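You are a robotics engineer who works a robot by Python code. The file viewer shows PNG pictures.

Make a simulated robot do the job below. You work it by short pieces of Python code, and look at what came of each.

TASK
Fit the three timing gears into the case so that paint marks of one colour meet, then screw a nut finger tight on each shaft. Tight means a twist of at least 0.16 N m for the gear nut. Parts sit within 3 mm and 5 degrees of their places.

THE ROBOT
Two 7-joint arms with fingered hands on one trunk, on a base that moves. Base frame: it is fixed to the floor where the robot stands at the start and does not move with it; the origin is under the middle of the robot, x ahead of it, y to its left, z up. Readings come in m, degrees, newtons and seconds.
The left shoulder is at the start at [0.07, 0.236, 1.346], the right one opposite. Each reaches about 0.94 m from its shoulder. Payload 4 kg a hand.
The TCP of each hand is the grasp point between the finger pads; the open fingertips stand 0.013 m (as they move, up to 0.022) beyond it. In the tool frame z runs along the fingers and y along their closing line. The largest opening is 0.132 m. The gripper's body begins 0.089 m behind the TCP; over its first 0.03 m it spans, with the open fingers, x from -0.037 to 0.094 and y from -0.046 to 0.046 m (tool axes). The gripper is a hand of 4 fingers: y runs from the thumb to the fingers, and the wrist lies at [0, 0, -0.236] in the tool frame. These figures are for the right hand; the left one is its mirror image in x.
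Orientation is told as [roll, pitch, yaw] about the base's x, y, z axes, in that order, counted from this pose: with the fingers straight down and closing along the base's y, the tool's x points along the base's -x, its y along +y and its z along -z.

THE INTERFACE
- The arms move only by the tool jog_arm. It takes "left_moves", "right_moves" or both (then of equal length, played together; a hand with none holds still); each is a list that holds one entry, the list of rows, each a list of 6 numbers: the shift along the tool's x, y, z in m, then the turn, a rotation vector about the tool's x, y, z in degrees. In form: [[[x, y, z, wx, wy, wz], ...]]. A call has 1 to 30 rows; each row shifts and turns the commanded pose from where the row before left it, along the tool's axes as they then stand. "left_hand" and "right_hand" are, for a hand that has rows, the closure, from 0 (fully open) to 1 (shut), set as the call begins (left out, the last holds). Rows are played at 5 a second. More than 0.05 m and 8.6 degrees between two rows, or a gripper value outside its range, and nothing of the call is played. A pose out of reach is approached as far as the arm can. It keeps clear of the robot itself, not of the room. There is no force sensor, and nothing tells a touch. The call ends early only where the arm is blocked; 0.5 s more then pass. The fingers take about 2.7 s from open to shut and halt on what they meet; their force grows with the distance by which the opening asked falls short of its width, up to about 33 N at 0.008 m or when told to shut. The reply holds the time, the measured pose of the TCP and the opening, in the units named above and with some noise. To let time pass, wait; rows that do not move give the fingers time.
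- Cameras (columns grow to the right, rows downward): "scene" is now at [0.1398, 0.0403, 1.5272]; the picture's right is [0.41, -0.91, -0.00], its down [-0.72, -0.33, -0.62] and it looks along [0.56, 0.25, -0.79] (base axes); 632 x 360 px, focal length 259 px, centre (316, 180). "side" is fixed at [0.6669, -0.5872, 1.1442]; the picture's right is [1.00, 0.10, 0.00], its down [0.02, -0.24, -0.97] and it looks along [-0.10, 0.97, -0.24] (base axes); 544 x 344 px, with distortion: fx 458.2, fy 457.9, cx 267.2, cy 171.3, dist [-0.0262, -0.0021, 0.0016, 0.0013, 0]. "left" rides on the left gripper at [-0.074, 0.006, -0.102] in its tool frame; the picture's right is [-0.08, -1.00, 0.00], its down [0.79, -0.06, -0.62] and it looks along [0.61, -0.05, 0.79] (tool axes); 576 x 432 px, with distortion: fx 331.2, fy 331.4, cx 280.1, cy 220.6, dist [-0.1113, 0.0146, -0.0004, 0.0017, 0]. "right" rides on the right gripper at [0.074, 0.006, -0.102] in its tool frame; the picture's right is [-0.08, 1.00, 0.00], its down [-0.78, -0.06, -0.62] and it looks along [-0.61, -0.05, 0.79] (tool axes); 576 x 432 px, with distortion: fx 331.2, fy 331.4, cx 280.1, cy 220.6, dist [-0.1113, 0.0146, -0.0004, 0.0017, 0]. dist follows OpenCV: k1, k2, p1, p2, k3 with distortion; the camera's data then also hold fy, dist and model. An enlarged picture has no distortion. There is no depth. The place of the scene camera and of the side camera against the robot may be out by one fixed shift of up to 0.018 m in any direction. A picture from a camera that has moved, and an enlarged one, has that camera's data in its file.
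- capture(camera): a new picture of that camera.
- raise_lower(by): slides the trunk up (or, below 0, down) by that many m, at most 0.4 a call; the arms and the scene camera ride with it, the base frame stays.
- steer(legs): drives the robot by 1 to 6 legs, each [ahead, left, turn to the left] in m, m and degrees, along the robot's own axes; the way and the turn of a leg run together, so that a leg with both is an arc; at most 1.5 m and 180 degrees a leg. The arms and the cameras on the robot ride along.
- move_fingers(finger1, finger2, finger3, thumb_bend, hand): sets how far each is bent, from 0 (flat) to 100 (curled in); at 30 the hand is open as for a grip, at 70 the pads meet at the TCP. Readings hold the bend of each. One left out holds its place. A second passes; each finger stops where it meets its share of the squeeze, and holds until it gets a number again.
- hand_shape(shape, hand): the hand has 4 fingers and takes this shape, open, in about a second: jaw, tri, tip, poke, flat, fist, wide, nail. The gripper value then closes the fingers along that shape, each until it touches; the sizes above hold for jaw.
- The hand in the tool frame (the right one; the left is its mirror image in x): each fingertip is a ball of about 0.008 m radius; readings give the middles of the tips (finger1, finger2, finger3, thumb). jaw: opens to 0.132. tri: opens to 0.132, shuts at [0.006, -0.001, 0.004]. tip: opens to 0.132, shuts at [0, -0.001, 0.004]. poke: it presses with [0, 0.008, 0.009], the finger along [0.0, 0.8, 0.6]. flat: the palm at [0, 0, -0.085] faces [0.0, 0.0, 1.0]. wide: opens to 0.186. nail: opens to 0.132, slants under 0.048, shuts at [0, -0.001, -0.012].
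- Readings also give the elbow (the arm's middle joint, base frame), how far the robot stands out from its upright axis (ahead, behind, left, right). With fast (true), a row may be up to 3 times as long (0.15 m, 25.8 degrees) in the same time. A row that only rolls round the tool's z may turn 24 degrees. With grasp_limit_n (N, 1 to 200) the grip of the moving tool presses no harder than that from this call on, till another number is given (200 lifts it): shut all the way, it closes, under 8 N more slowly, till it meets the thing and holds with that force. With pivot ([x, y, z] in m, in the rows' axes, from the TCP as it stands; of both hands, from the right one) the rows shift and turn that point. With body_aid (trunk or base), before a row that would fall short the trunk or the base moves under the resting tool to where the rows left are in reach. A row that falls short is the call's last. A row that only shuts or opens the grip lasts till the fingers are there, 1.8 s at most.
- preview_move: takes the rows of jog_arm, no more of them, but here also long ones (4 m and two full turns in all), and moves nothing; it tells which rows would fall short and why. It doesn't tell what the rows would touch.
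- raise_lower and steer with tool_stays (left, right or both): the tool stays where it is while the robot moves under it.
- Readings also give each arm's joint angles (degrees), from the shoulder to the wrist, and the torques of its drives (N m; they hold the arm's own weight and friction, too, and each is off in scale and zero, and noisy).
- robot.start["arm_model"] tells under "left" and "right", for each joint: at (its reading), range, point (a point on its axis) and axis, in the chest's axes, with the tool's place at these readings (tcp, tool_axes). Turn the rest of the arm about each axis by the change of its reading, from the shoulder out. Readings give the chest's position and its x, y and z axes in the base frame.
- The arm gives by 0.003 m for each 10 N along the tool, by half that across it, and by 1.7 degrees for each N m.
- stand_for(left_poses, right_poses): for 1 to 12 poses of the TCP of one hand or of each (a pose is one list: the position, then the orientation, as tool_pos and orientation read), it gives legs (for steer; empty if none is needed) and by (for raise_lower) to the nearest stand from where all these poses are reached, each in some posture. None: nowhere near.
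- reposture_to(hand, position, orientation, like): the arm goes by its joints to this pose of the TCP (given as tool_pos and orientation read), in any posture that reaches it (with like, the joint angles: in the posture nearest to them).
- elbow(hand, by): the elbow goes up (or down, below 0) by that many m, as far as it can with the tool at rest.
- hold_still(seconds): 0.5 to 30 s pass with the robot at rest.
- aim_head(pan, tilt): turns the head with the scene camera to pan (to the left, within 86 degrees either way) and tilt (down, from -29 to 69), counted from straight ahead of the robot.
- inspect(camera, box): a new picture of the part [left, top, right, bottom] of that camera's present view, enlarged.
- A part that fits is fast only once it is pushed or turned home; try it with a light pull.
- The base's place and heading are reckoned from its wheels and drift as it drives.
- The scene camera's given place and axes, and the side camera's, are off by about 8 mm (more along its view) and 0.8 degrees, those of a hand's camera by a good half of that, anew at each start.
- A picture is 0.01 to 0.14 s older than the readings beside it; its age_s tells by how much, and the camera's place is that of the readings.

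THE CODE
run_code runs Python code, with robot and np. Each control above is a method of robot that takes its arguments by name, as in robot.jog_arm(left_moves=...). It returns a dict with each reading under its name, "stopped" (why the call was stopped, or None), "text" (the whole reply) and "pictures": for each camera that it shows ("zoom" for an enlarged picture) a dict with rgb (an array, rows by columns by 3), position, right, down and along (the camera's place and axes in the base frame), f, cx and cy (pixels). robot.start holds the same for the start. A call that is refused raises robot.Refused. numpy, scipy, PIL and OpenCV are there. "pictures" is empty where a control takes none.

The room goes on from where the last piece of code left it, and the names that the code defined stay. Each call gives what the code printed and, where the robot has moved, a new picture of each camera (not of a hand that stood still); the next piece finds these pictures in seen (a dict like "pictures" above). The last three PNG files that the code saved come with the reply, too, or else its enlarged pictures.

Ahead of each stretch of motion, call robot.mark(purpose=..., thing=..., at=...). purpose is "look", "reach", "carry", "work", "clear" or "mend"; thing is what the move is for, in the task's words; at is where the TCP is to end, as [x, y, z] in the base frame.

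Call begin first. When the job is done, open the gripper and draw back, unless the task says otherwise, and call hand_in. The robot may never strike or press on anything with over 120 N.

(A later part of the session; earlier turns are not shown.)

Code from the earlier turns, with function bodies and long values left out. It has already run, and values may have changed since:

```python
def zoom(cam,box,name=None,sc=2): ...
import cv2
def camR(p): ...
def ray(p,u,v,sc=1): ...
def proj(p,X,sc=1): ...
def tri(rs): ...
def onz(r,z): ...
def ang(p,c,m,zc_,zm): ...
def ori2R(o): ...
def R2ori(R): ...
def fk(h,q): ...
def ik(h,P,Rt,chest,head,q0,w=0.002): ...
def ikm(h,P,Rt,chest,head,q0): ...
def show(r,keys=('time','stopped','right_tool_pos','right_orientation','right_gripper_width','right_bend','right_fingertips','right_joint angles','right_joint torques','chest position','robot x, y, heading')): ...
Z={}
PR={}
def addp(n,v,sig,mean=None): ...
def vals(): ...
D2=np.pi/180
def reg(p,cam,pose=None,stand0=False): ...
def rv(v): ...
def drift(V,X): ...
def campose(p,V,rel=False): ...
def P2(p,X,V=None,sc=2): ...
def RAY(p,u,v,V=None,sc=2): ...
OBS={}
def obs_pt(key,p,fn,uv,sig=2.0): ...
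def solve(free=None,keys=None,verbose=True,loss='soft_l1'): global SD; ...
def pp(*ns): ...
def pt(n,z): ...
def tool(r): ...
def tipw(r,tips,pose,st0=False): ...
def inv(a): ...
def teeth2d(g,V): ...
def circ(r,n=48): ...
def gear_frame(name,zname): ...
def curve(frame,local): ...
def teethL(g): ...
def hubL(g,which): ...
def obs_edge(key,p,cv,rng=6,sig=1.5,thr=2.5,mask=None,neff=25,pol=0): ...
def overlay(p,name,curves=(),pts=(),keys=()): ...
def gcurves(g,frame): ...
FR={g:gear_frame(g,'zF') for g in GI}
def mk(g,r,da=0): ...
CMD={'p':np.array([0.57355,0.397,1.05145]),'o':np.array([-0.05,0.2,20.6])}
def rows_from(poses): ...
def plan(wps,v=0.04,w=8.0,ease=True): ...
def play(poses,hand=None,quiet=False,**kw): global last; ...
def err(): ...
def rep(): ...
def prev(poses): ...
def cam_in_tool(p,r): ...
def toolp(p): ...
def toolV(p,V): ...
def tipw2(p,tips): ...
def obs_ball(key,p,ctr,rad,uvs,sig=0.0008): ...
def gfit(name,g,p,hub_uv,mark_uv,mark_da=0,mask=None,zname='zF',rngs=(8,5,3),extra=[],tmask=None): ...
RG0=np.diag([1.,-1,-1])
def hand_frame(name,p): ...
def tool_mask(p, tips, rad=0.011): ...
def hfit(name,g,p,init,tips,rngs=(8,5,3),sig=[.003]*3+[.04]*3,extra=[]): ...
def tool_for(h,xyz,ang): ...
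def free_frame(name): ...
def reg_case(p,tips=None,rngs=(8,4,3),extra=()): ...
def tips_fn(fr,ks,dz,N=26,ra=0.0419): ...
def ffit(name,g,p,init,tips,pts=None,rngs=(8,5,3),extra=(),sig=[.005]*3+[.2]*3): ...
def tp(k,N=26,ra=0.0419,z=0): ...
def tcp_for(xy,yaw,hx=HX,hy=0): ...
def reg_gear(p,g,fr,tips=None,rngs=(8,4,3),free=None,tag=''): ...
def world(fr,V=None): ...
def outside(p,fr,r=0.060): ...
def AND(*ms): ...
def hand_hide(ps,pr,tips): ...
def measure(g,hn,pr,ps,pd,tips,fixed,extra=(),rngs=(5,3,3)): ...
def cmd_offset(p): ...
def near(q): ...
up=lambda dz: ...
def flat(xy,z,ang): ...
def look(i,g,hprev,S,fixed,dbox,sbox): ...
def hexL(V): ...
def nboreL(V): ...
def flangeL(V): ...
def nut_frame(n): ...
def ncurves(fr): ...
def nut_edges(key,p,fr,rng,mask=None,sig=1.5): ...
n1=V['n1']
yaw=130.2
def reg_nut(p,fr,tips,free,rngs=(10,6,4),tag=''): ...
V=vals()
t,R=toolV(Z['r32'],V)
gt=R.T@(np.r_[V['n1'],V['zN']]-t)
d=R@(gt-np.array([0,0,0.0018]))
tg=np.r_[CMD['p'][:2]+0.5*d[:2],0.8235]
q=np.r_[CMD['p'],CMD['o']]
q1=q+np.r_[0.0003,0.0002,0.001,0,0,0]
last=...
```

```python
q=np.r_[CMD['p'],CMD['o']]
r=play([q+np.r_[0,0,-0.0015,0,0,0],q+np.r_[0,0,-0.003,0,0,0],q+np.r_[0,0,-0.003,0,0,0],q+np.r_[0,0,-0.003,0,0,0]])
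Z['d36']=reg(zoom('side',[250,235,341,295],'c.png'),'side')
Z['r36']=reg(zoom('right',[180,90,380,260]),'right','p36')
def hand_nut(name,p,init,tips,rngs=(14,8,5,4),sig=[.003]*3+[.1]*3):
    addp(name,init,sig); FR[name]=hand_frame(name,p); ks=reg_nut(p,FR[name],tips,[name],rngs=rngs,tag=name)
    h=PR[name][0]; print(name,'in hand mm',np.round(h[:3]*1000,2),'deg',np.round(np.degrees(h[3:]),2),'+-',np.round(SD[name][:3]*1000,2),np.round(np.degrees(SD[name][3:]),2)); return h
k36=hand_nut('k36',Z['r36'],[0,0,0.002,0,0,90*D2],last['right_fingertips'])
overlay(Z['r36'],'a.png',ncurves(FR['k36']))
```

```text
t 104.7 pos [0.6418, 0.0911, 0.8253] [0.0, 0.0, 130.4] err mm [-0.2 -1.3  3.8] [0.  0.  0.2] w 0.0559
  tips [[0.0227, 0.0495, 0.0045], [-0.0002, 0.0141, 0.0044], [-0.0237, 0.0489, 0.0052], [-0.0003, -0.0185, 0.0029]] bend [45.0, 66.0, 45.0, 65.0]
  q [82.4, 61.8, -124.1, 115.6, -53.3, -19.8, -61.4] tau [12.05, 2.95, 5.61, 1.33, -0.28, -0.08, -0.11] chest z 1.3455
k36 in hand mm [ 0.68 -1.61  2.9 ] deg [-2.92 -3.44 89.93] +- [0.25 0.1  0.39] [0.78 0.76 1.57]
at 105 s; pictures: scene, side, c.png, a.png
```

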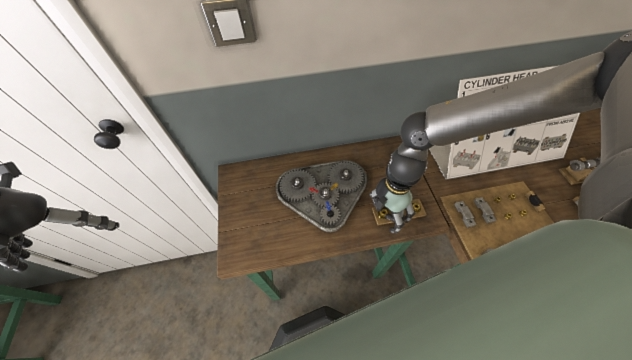

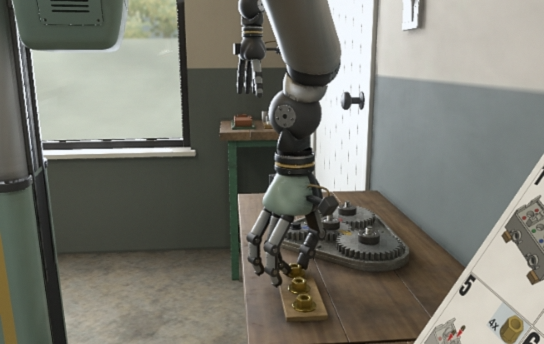

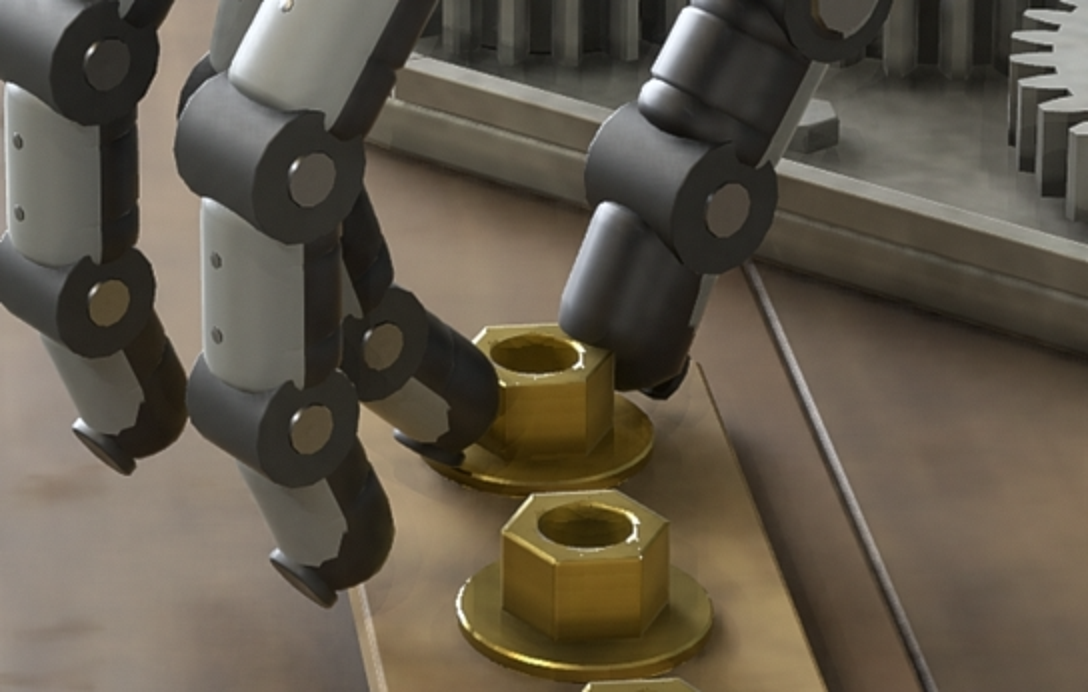

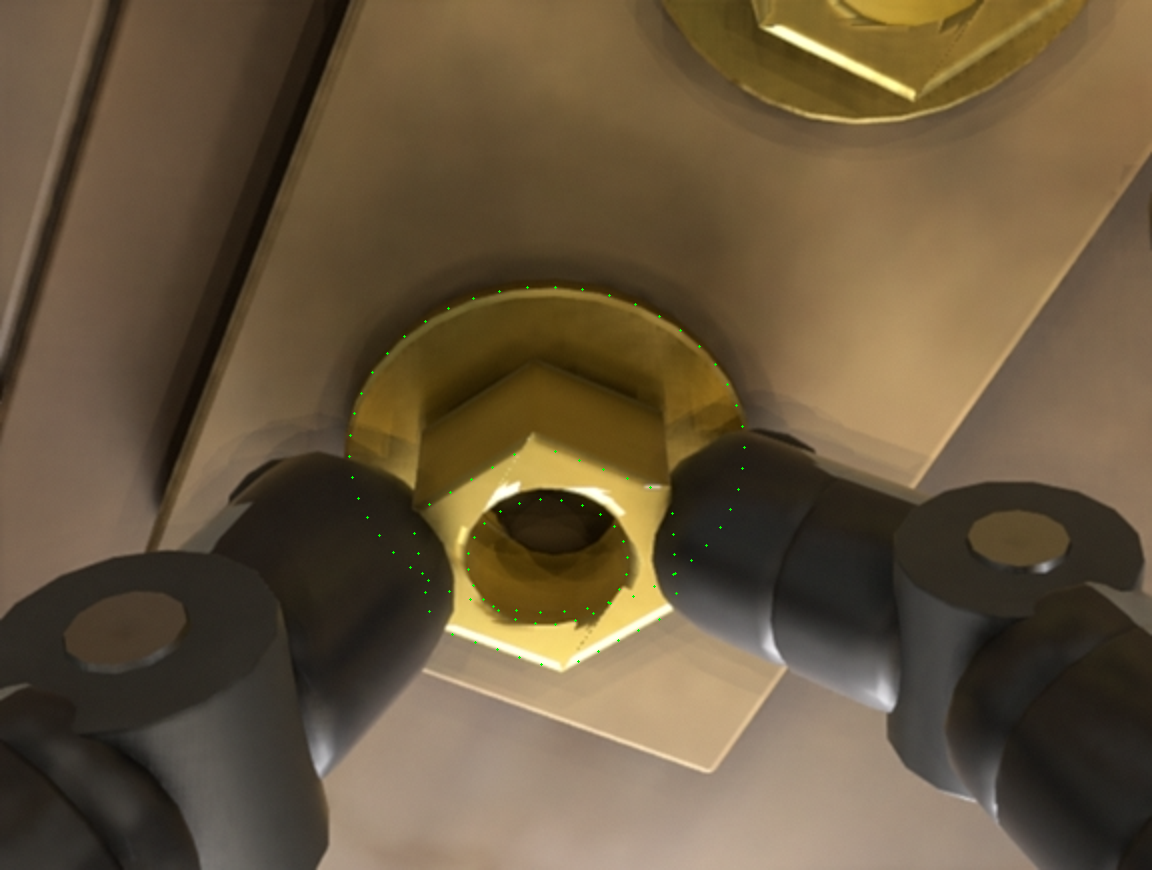

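```python
SI=vals()['SI']
robot.mark(purpose='carry',thing='first gear nut',at=[float(SI[0]),float(SI[1]),0.867])
r=play(plan([[*CMD['p'][:2],0.834,yaw]],v=0.004))
Z['d37']=reg(zoom('side',[250,235,341,295],'c.png'),'side')
Z['r37']=reg(zoom('right',[180,90,380,260],'a.png'),'right','p37')
```

```text
t 106.0 pos [0.6432, 0.0927, 0.8343] [-0.2, -0.1, 130.4] err mm [1.2 0.3 0.3] [-0.2 -0.1  0.2] w 0.0536
  tips [[0.0227, 0.0495, 0.0045], [-0.0003, 0.0162, 0.0069], [-0.0237, 0.0489, 0.0052], [0.0001, -0.0159, 0.0043]] bend [45.0, 64.0, 45.0, 67.0]
  q [83.6, 62.5, -123.5, 117.0, -54.9, -19.6, -60.6] tau [13.68, 3.33, 7.18, 2.78, -0.18, 0.11, -0.11] chest z 1.3464
at 106 s; pictures: scene, right, side, c.png, a.png
```

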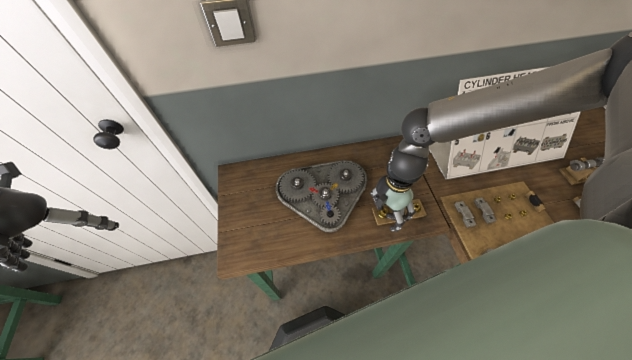

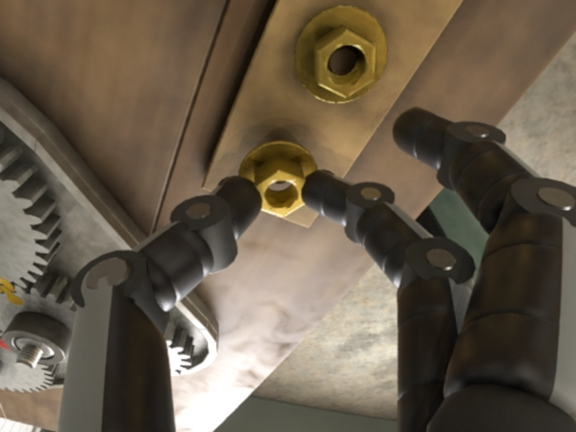

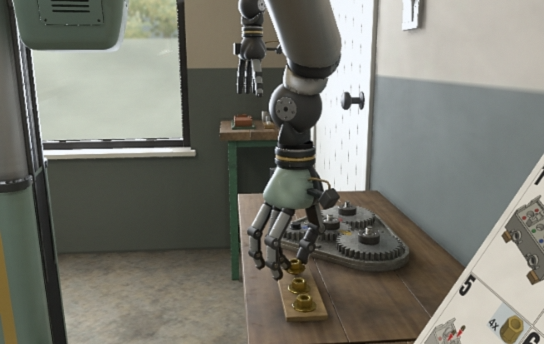

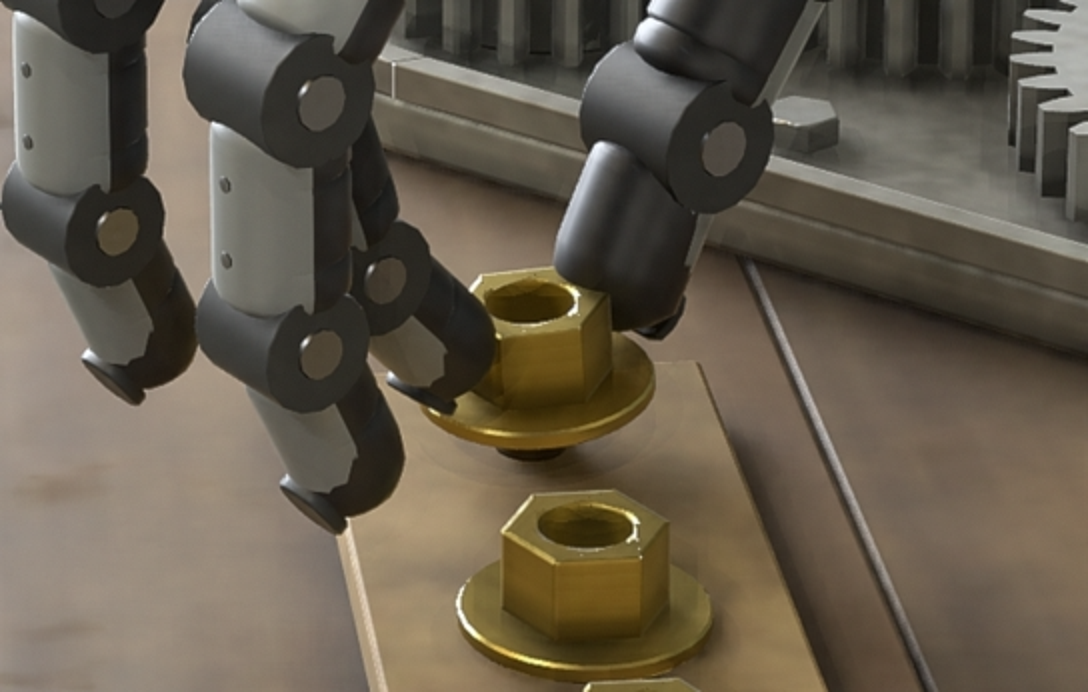

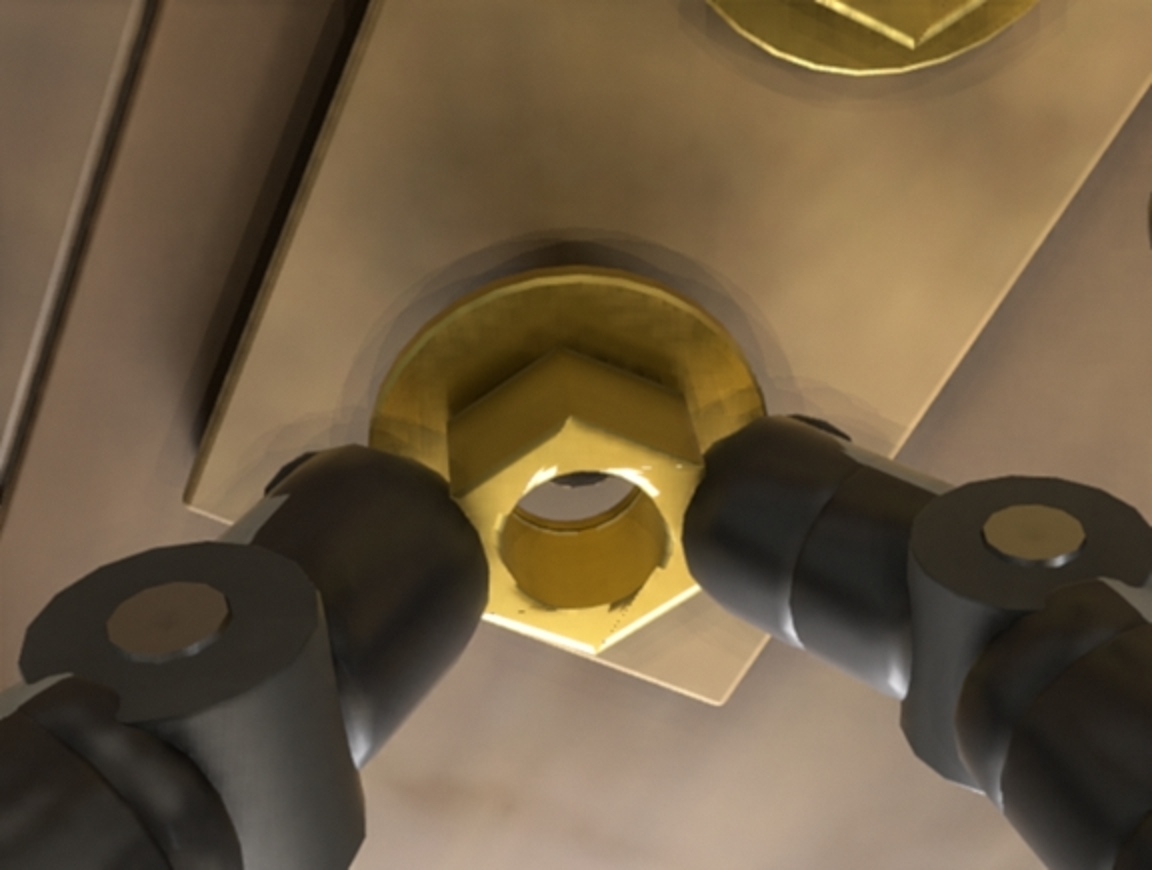

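```python
for k in [k for k in OBS if 'k36' in k]: OBS.pop(k)
PR.pop('k36')
addp('nc',[0.0108,0.011,0.011,0.0159,0.0112],0.001) # top corner r, base corner r, hex height, flange-top r, flange-top depth
def ncorn(fr,idx,base,a0):
    def f(V):
        R,t=fr(V); A=a0*D2+np.array(idx)*np.pi/3; b=np.array(base); c=V['nc']; r_=np.where(b,c[1],c[0])
        return np.c_[r_*np.cos(A),r_*np.sin(A),-b*c[2]]@R.T+t
    return f
# corner index 0 = toward the hand camera (tool +x); index rises to the picture's left
a_cam=130.2+180-np.degrees(PR['an1'][0][0]); print(a_cam)
obs_pt('r32.c',Z['r32'],ncorn(FR['n1'],[0,-1,-2,3,2,1,0,-1,1],[0,0,0,0,0,0,1,1,1],270),[(563,404),(688,456),(694,570),(586,630),(468,587),(452,477),(566,336),(683,386),(456,403)],2)
solve(free=['p32','nc'],keys=[k for k in OBS if 'p32' in k or k=='r32.c']); pp('nc','p32')
def flange_edges(key,p,fr,rng,mask,sig=2):
    V=vals(); R,t=fr(V)
    def fl(V): X,N=circ(V['nut'][2],48); return X-np.array([0,0,0.0131]),N
    cam=campose(p,V)[1]; X,N=curve(fr,fl)(V); front=((cam-X)[:,:2]*N[:,:2]).sum(1)/np.linalg.norm((cam-X)[:,:2],axis=1)>0.15
    return obs_edge(key,p,curve(fr,fl),rng=rng,sig=sig,neff=12,mask=AND(mask,lambda q:front))
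def nut_hand(name,p,init,tips,corners,pd=None,dcorners=None,freepose=False):
    addp(name,init,[.003]*3+[.15]*3); fr=FR[name]=hand_frame(name,p)
    obs_pt(name+'.c',p,ncorn(fr,[c[0] for c in corners],[c[1] for c in corners],-90),[c[2] for c in corners],2); ks=[name+'.c']
    if dcorners: obs_pt(name+'.d',pd,ncorn(fr,[c[0] for c in dcorners],[c[1] for c in dcorners],-90),[c[2] for c in dcorners],1.5); ks.append(name+'.d')
    fre=[name]+([p['pose']] if pd is not None else [])
    solve(free=fre,keys=ks,verbose=False)
    for rng in (8,4):
        flange_edges(name+'.fl',p,fr,rng,tool_mask(p,tips)); k2=[name+'.fl']
        if pd is not None: flange_edges(name+'.dfl',pd,fr,min(rng,5),hand_hide(pd,p,tips)); k2.append(name+'.dfl')
        solve(free=fre,keys=[k for k in ks+k2 if k in OBS],verbose=(rng==4))
    h=PR[name][0]; R=RG0@rv(h[3:]); a=R[:,2]
    print(name,'top in hand mm',np.round(h[:3]*1000,2),'axis lean x,y deg',np.round(np.degrees(a[:2]),2),'bottom',np.round((h[:3]-a*0.0133)*1000,2)); return h
k35=nut_hand('k35',Z['r35'],[0,0,0.004,0,0,90*D2],[[0.0227,0.0495,0.0045],[0,0.0154,0.007],[-0.0237,0.0489,0.005],[0,-0.0166,0.004]],[(0,0,(555,417)),(3,0,(581,653)),(1,0,(442,495)),(0,1,(556,349)),(1,1,(444,417)),(-1,1,(682,396))])
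k37=nut_hand('k37',Z['r37'],[0,0,0.004,0,0,90*D2],last['right_fingertips'],[(0,0,(570,417)),(-1,0,(702,466)),(3,0,(594,652)),(1,0,(453,498)),(0,1,(560,349)),(-1,1,(686,392)),(1,1,(449,423))])
overlay(Z['r37'],'a.png',ncurves(FR['k37'])); overlay(Z['d37'],'b.png',ncurves(FR['k37'])); overlay(Z['r35'],'c.png',ncurves(FR['k35']))
```

```text
270.1095801942795
iters 2 rms>1.3: {}
nc [10.73 10.9  11.01 15.9  11.2 ] +- [0.07 0.12 0.24 1.   1.  ]
p32 [-0.06  0.07 -0.12 -0.04  0.02 -0.14] +- [0.15 0.16 0.23 0.95 0.96 1.  ]
iters 0 rms>1.3: {}
k35 top in hand mm [1.09 0.1  4.84] axis lean x,y deg [-0.27  0.47] bottom [ 1.15 -0.01 18.14]
iters 1 rms>1.3: {}
k37 top in hand mm [0.86 1.15 5.25] axis lean x,y deg [0.72 3.71] bottom [ 0.7   0.29 18.52]
at 106 s; pictures: a.png, b.png, c.png
```

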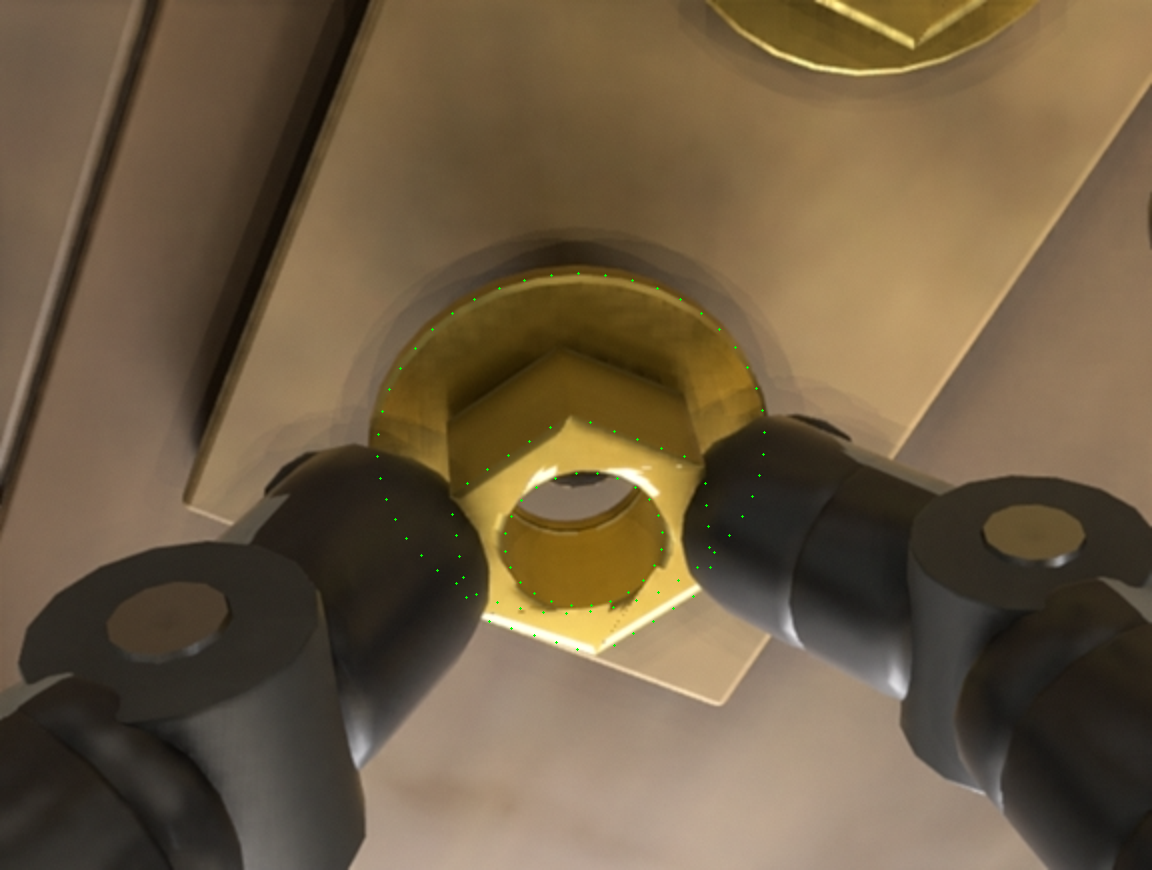

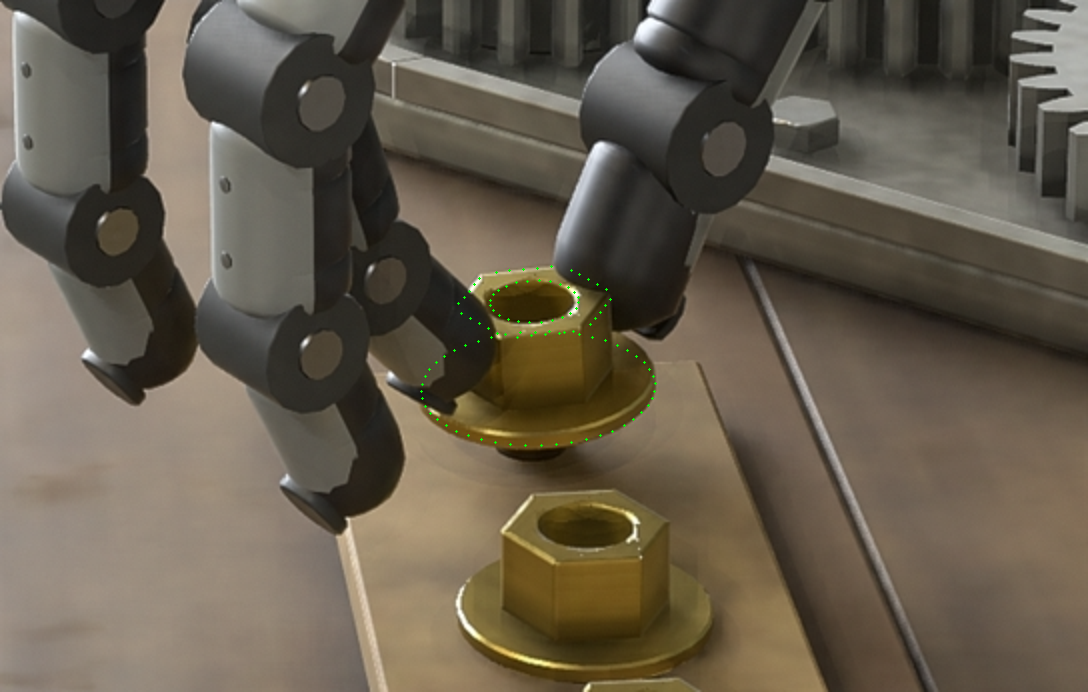

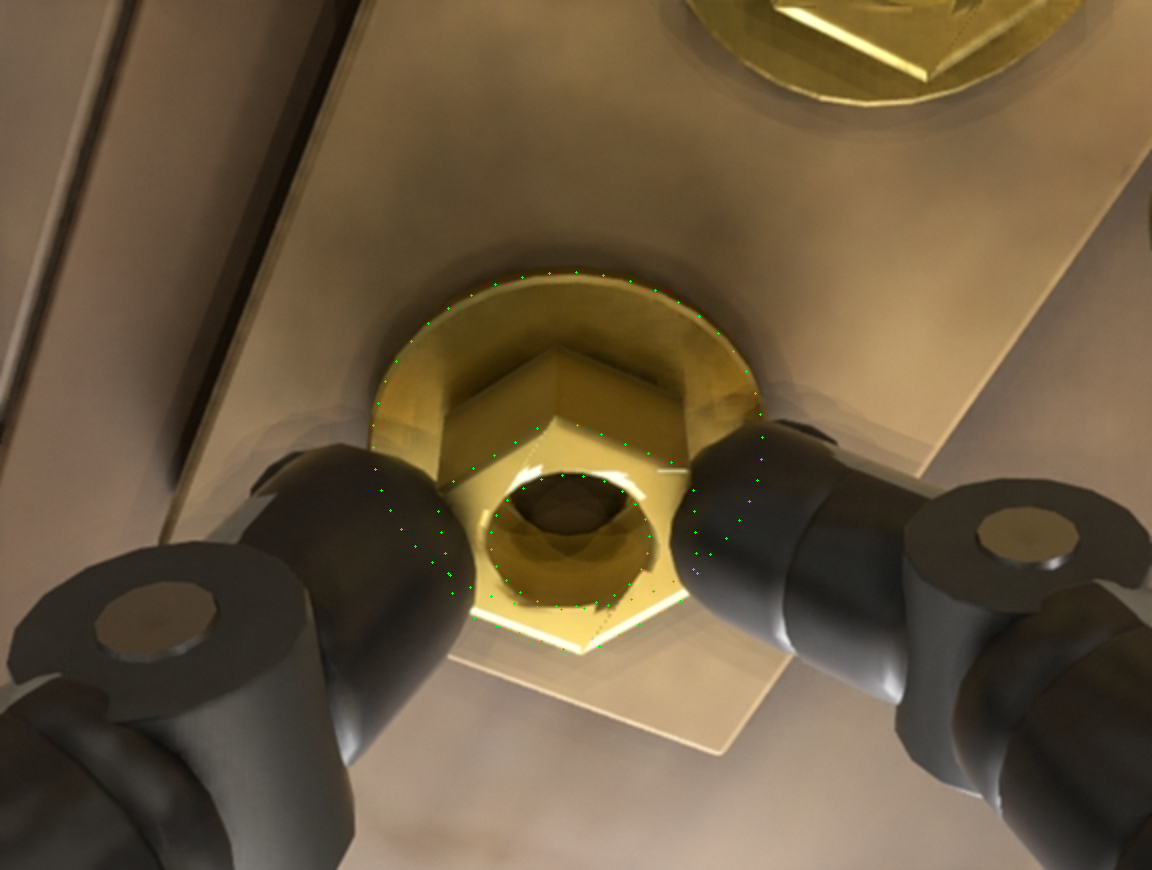

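```python
robot.mark(purpose='mend',thing='first gear nut',at=[float(n1[0]),float(n1[1]),0.8245])
r=play(plan([[*CMD['p'][:2],0.8262,yaw]],v=0.003))
last=robot.move_fingers(finger2=61.5,thumb_bend=62,hand='right'); rep()
r=play(plan([[*CMD['p'][:2],0.8225,yaw]],v=0.002))
last=robot.move_fingers(finger2=66.8,thumb_bend=66,hand='right'); rep()
robot.mark(purpose='carry',thing='first gear nut',at=[float(SI[0]),float(SI[1]),0.867])
r=play(plan([[*CMD['p'][:2],0.838,yaw]],v=0.004))
Z['d38']=reg(zoom('side',[250,235,341,295],'c.png'),'side')
Z['r38']=reg(zoom('right',[180,90,380,260],'a.png'),'right','p38')
```

```text
t 107.1 pos [0.6427, 0.092, 0.8274] [-0.2, -0.1, 130.4] err mm [ 0.7 -0.4  1.2] [-0.2 -0.1  0.2] w 0.0536
  tips [[0.0227, 0.0495, 0.0045], [-0.0003, 0.0162, 0.0069], [-0.0237, 0.0489, 0.0052], [0.0001, -0.0159, 0.0043]] bend [45.0, 64.0, 45.0, 67.0]
  q [82.5, 62.0, -123.6, 116.0, -53.8, -20.0, -61.3] tau [12.58, 2.99, 6.43, 2.49, -0.22, 0.25, -0.12] chest z 1.3465
t 108.0 pos [0.6425, 0.0919, 0.8271] [-0.2, -0.1, 130.4] err mm [ 0.5 -0.5  0.9] [-0.2 -0.1  0.2] w 0.061
  tips [[0.0227, 0.0495, 0.0045], [-0.0007, 0.0226, 0.0048], [-0.0237, 0.0489, 0.0052], [0.0, -0.0234, 0.0039]] bend [45.0, 61.0, 45.0, 62.0]
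  q [82.5, 62.0, -123.6, 116.0, -53.7, -20.0, -61.3] tau [13.1, 3.57, 6.86, 2.54, -0.13, 0.17, -0.14] chest z 1.3464
t 108.5 pos [0.6437, 0.0923, 0.8233] [-0.2, -0.1, 130.4] err mm [ 1.7 -0.1  0.8] [-0.2 -0.1  0.2] w 0.0608
  tips [[0.0227, 0.0495, 0.0045], [-0.0007, 0.0226, 0.0048], [-0.0237, 0.0489, 0.0052], [0.0, -0.0234, 0.0039]] bend [45.0, 61.0, 45.0, 62.0]
  q [82.0, 61.7, -123.7, 115.4, -53.3, -20.0, -61.5] tau [13.05, 2.96, 6.84, 2.59, -0.09, 0.24, -0.16] chest z 1.3464
t 109.8 pos [0.6428, 0.0912, 0.824] [0.0, 0.0, 130.4] err mm [ 0.8 -1.2  1.5] [0.  0.  0.2] w 0.0549
  tips [[0.0227, 0.0495, 0.0045], [-0.0002, 0.0175, 0.0062], [-0.0237, 0.0489, 0.0052], [0.0002, -0.0168, 0.0041]] bend [45.0, 64.0, 45.0, 66.0]
  q [82.1, 61.8, -123.6, 115.5, -53.5, -20.0, -61.4] tau [13.12, 2.35, 6.58, 2.16, 0.15, 0.11, -0.1] chest z 1.3465
t 111.2 pos [0.6431, 0.0926, 0.8397] [-0.2, -0.1, 130.3] err mm [1.1 0.2 1.7] [-0.2 -0.1  0.1] w 0.0537
  tips [[0.0227, 0.0495, 0.0045], [-0.0002, 0.0175, 0.0062], [-0.0237, 0.0489, 0.0052], [-0.0001, -0.0162, 0.003]] bend [45.0, 64.0, 45.0, 66.0]
  q [83.8, 62.8, -122.8, 117.6, -55.9, -19.5, -60.1] tau [13.28, 3.23, 7.0, 2.8, -0.23, 0.1, -0.09] chest z 1.3464
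at 111 s; pictures: scene, right, side, c.png, a.png
```

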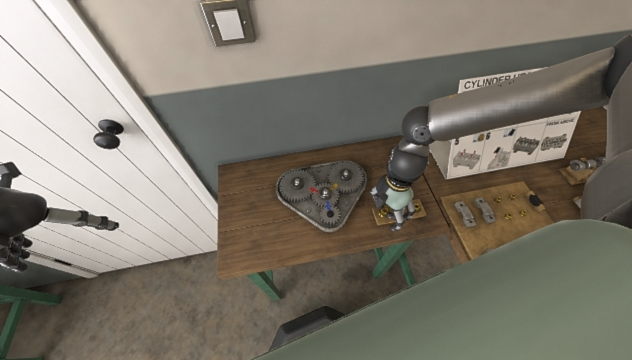

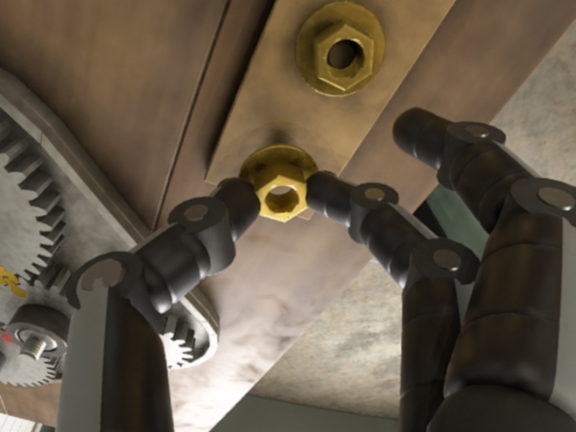

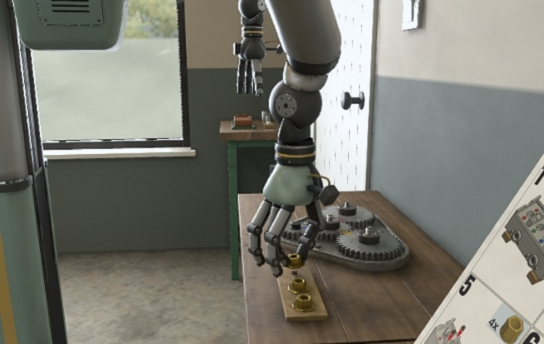

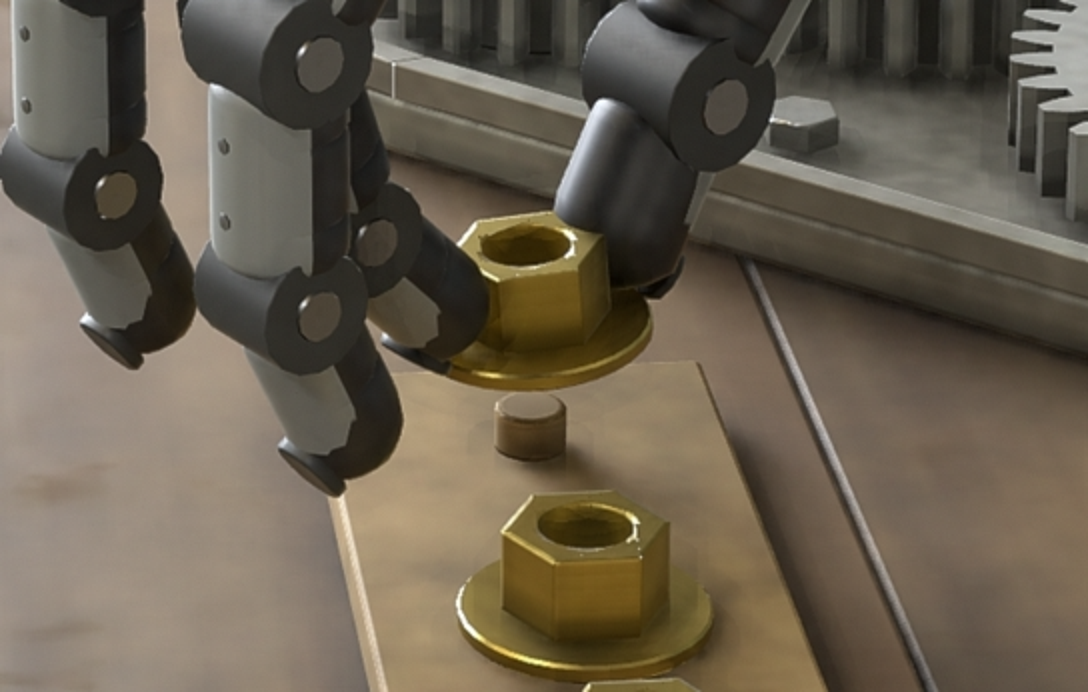

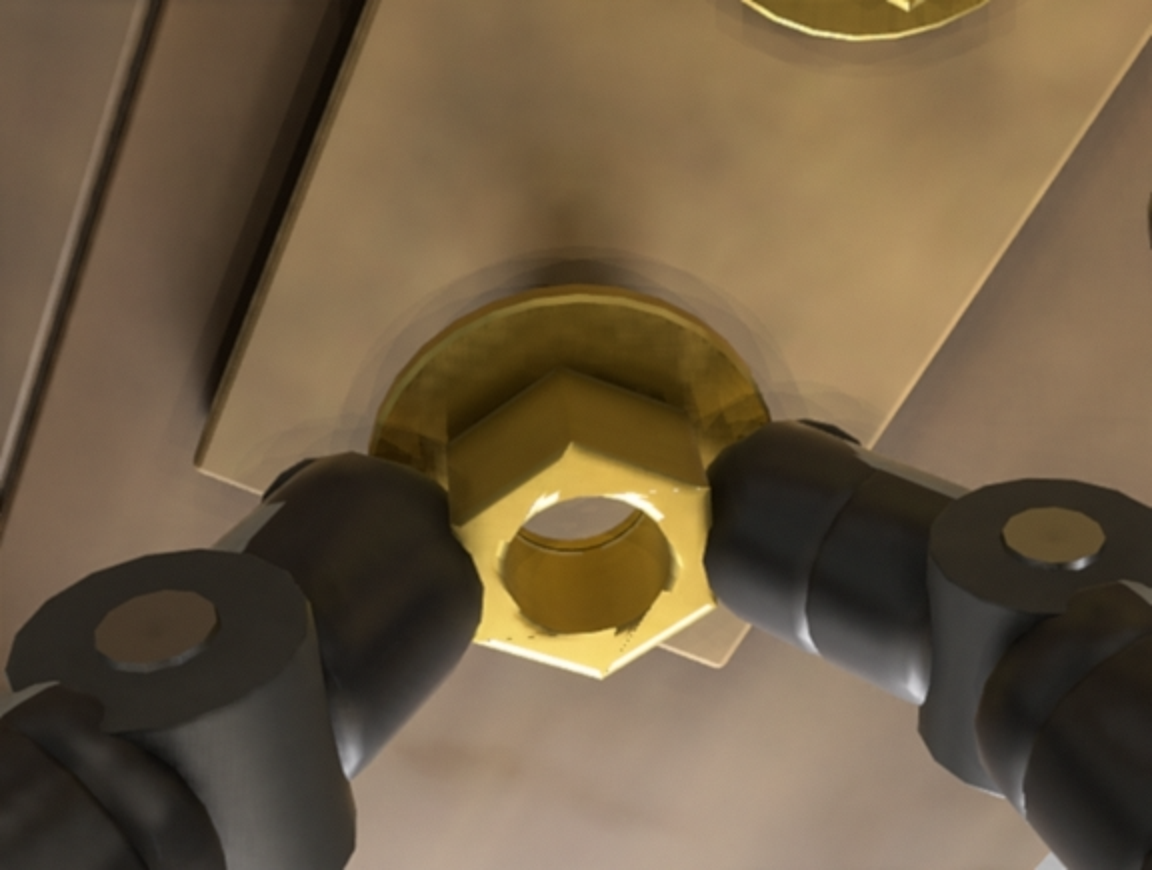

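```python
k38=nut_hand('k38',Z['r38'],[0,0,0.002,0,0,90*D2],last['right_fingertips'],[(0,0,(572,443)),(-1,0,(708,489)),(-2,0,(715,604)),(3,0,(602,678)),(2,0,(474,641)),(1,0,(452,527)),(0,1,(562,367)),(-1,1,(690,412)),(1,1,(449,445))])
NH=0.0133
def tool_nut(h,xy,zb,yaw,comp=1.0):
    a=(RG0@rv(h[3:]))[:,2]; b=h[:3]-a*NH
    ax=np.cross(a,[0,0,-1.]); Rc=rv(ax/np.linalg.norm(ax)*np.arcsin(np.linalg.norm(ax))*comp)
    R=ori2R([0,0,yaw])@Rc; o=R2ori(R); o[2]=yaw+(o[2]-yaw+180)%360-180
    return np.r_[np.r_[xy,zb]-R@b,o]
Y0=232
top=tool_nut(k38,SI,0.868,Y0); low=tool_nut(k38,SI,0.8555,Y0); print(top,low)
ps=plan([np.r_[0.646,0.103,0.868,0,0,140],np.r_[0.668,0.17,0.886,top[3]*0.5,top[4]*0.5,182],top,low],v=0.02,w=8); prev(ps)
r=play(ps)
last=robot.hold_still(seconds=0.5); rep()
Z['r39']=reg(zoom('right',[150,70,410,290],'a.png'),'right','p39')
Z['d39']=reg(zoom('side',[285,185,376,245],'b.png'),'side')
Z['s39']=reg(zoom('scene',[273,162,378,222],'c.png'),'scene','ps39')
```

```text
iters 3 rms>1.3: {}
k38 top in hand mm [0.92 1.42 1.71] axis lean x,y deg [-0.21  3.75] bottom [ 0.97  0.55 14.98]
[  0.7014   0.2605   0.8829   3.7567  -0.2126 231.993 ] [  0.7014   0.2605   0.8704   3.7567  -0.2126 231.993 ]
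15 rows: every row is in reach
right fingertips at the last pose, as now bent (base frame): [[0.755, 0.248, 0.869], [0.716, 0.25, 0.866], [0.727, 0.212, 0.869], [0.69, 0.27, 0.867]]
t 114.5 pos [0.7008, 0.2631, 0.8728] [3.5, -0.1, -128.1] err mm [-0.6  2.6  2.4] [-0.26  0.11 -0.09] w 0.0537
  tips [[0.0227, 0.0495, 0.0045], [-0.0002, 0.0175, 0.0062], [-0.0237, 0.0489, 0.0052], [-0.0001, -0.0162, 0.003]] bend [45.0, 64.0, 45.0, 66.0]
  q [92.4, 30.7, -124.1, 103.5, -59.8, -8.2, -140.2] tau [20.05, 1.99, 7.85, 0.88, -0.1, -0.01, -0.09] chest z 1.3453
t 115.0 pos [0.7023, 0.2606, 0.8716] [3.7, -0.1, -127.7] err mm [0.9 0.1 1.2] [-0.06  0.11  0.31] w 0.0537
  tips [[0.0227, 0.0495, 0.0045], [-0.0002, 0.0175, 0.0062], [-0.0237, 0.0489, 0.0052], [-0.0001, -0.0162, 0.003]] bend [45.0, 64.0, 45.0, 66.0]
  q [92.4, 30.7, -124.2, 103.3, -59.7, -8.1, -140.9] tau [19.23, 1.28, 7.88, 0.39, -0.13, 0.14, -0.16] chest z 1.3453
at 115 s; pictures: scene, right, side, a.png, b.png, c.png
```

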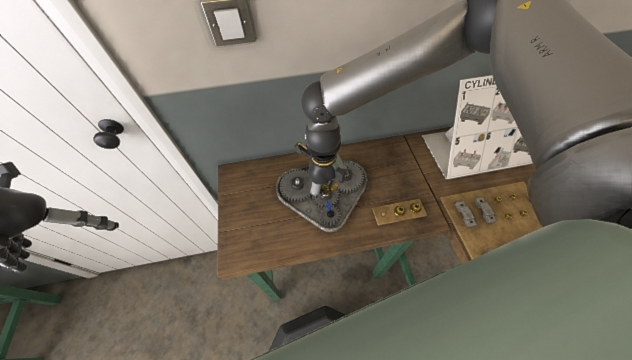

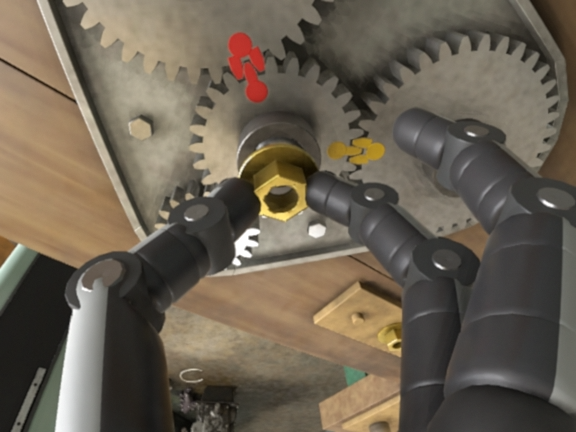

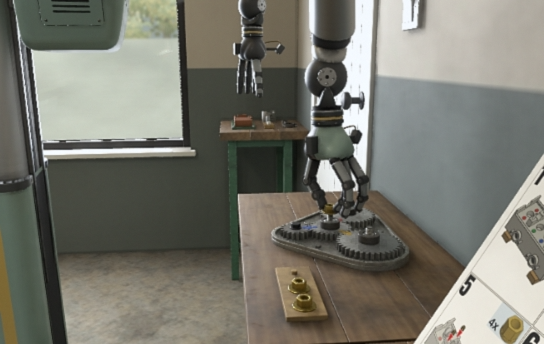

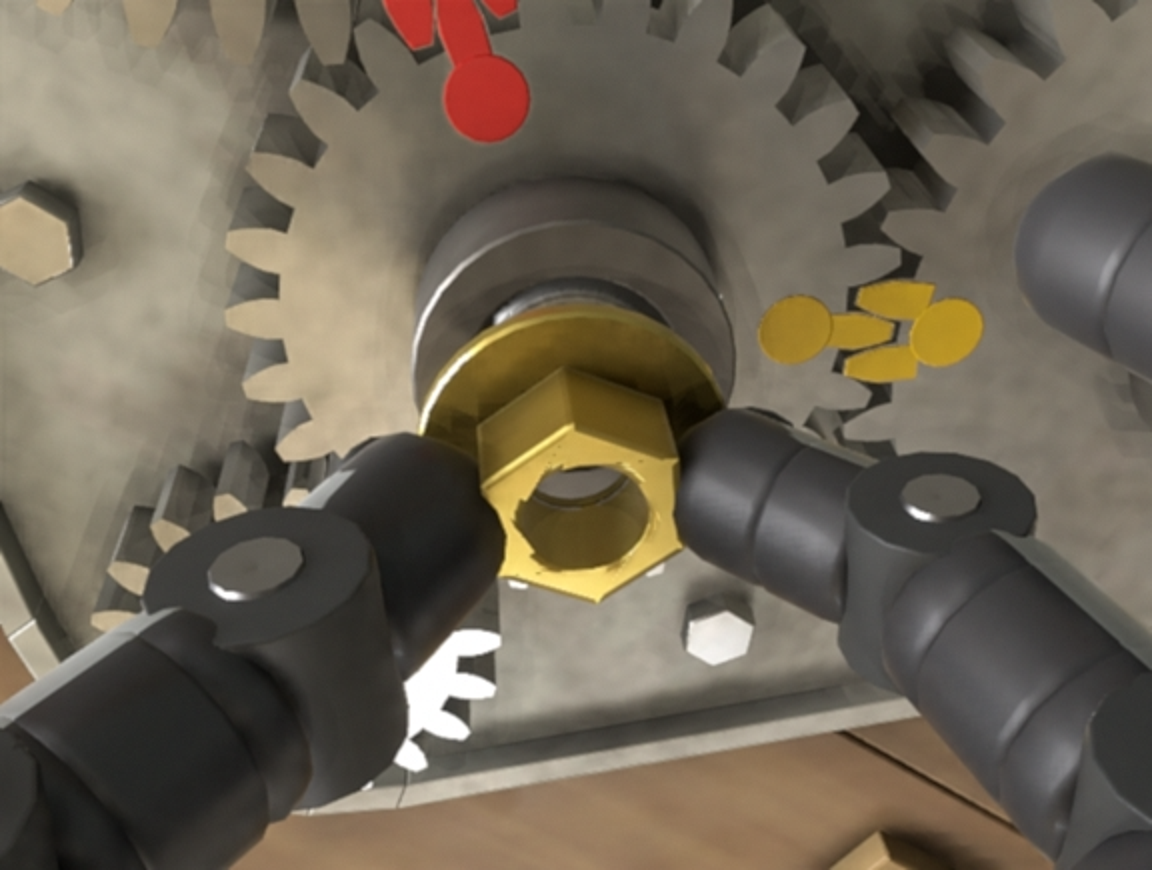

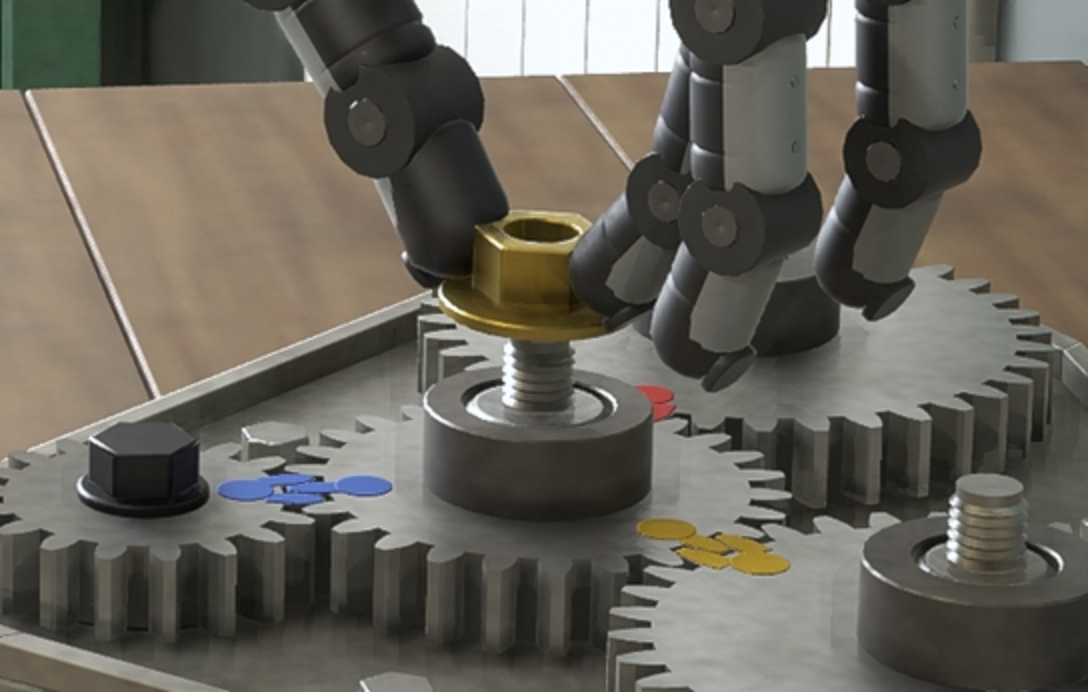

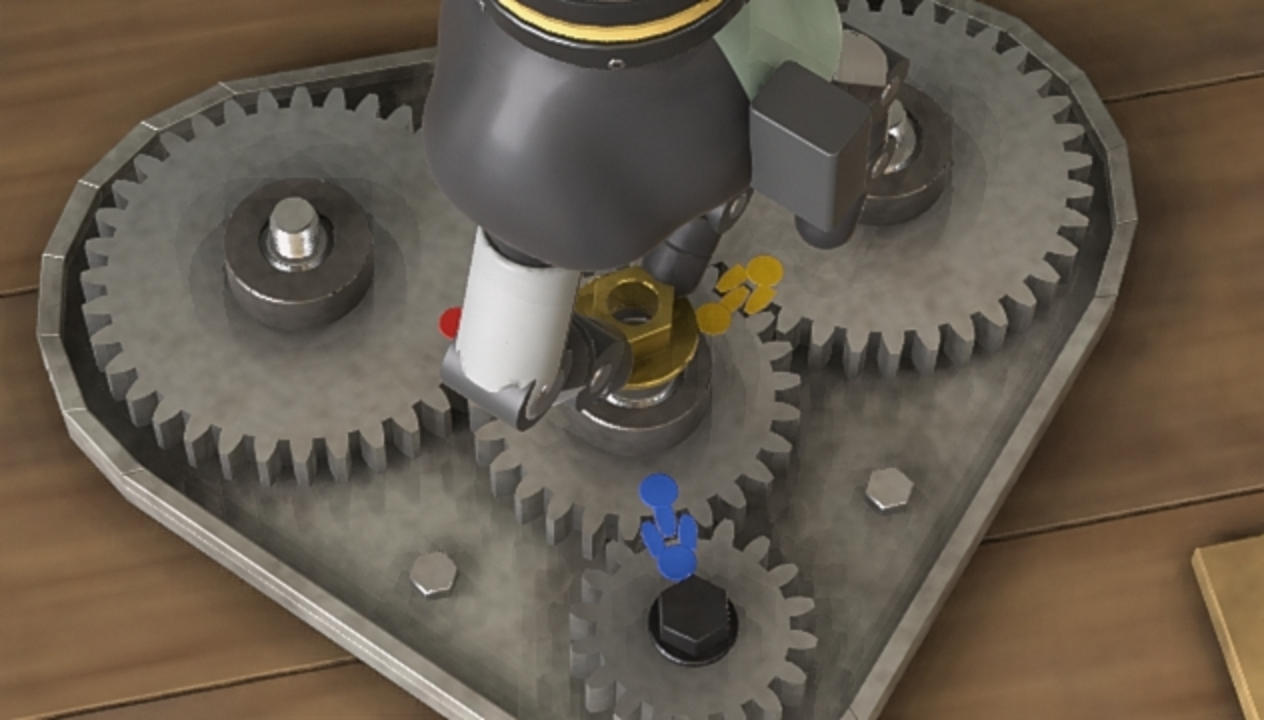

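```python
def reg_gears(p,tips,fixed,S,rngs=(10,5,3),extra=()):
    V=vals(); t,R=toolV(p,V); C=np.vstack([circ(0.02,24)[0]+[*S,z] for z in(0.828,0.856,0.872)]); hull=cv2.convexHull(P2(p,C).astype(np.float32))
    mo=lambda q:np.array([cv2.pointPolygonTest(hull,(float(u),float(v)),False)<0 for u,v in q])
    for rng in rngs:
        ks=[]
        for gg,fn in fixed:
            k=f'e.{p["pose"]}.{fn}'; obs_edge(k,p,curve(FR[fn],teethL(gg)),rng=rng,sig=1.5,mask=AND(mo,tool_mask(p,tips)),neff=40); ks.append(k)
        ks=[k for k in ks if k in OBS]; solve(free=[p['pose']],keys=ks+list(extra),verbose=False)
    return ks
FX=[('gI','fI'),('gP','gP'),('gY','fY'),('gR','fR')]
def nut_world(name,S):
    V=vals(); R,t=FR[name](V); a=R[:,2]; b=t-a*NH
    print('nut bottom z %.2f offset'%(b[2]*1000),np.round((b[:2]-S)*1000,2),'tilt %.1f toward %.0f'%(np.degrees(np.arccos(a[2])),np.degrees(np.arctan2(a[1],a[0])))); return b,a
tips=last['right_fingertips']; gk=reg_gears(Z['r39'],tips,FX,SI); pp('p39')
k39=nut_hand('k39',Z['r39'],k38,tips,[(0,0,(573,426)),(-1,0,(678,459)),(-2,0,(683,546)),(3,0,(598,601)),(2,0,(499,573)),(1,0,(481,488)),(0,1,(563,367)),(-1,1,(663,400)),(1,1,(478,425))])
nut_world('k39',SI)
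overlay(Z['r39'],'a.png',ncurves(FR['k39'])+gcurves('gI',FR['fI']),[pt('SI','zS')(vals())]); overlay(Z['d39'],'b.png',ncurves(FR['k39']),[pt('SI','zS')(vals())]); overlay(Z['s39'],'c.png',ncurves(FR['k39'])+gcurves('gI',FR['fI']))
```

```text
p39 [-0.02 -0.82 -0.05 -0.96  0.54  0.91] +- [0.12 0.13 0.12 0.84 0.77 0.53]
iters 3 rms>1.3: {}
k39 top in hand mm [0.38 1.4  2.79] axis lean x,y deg [-0.83  4.19] bottom [ 0.57  0.43 16.05]
nut bottom z 856.40 offset [-0.77  0.46] tilt 0.9 toward -90
at 115 s; pictures: a.png, b.png, c.png
```

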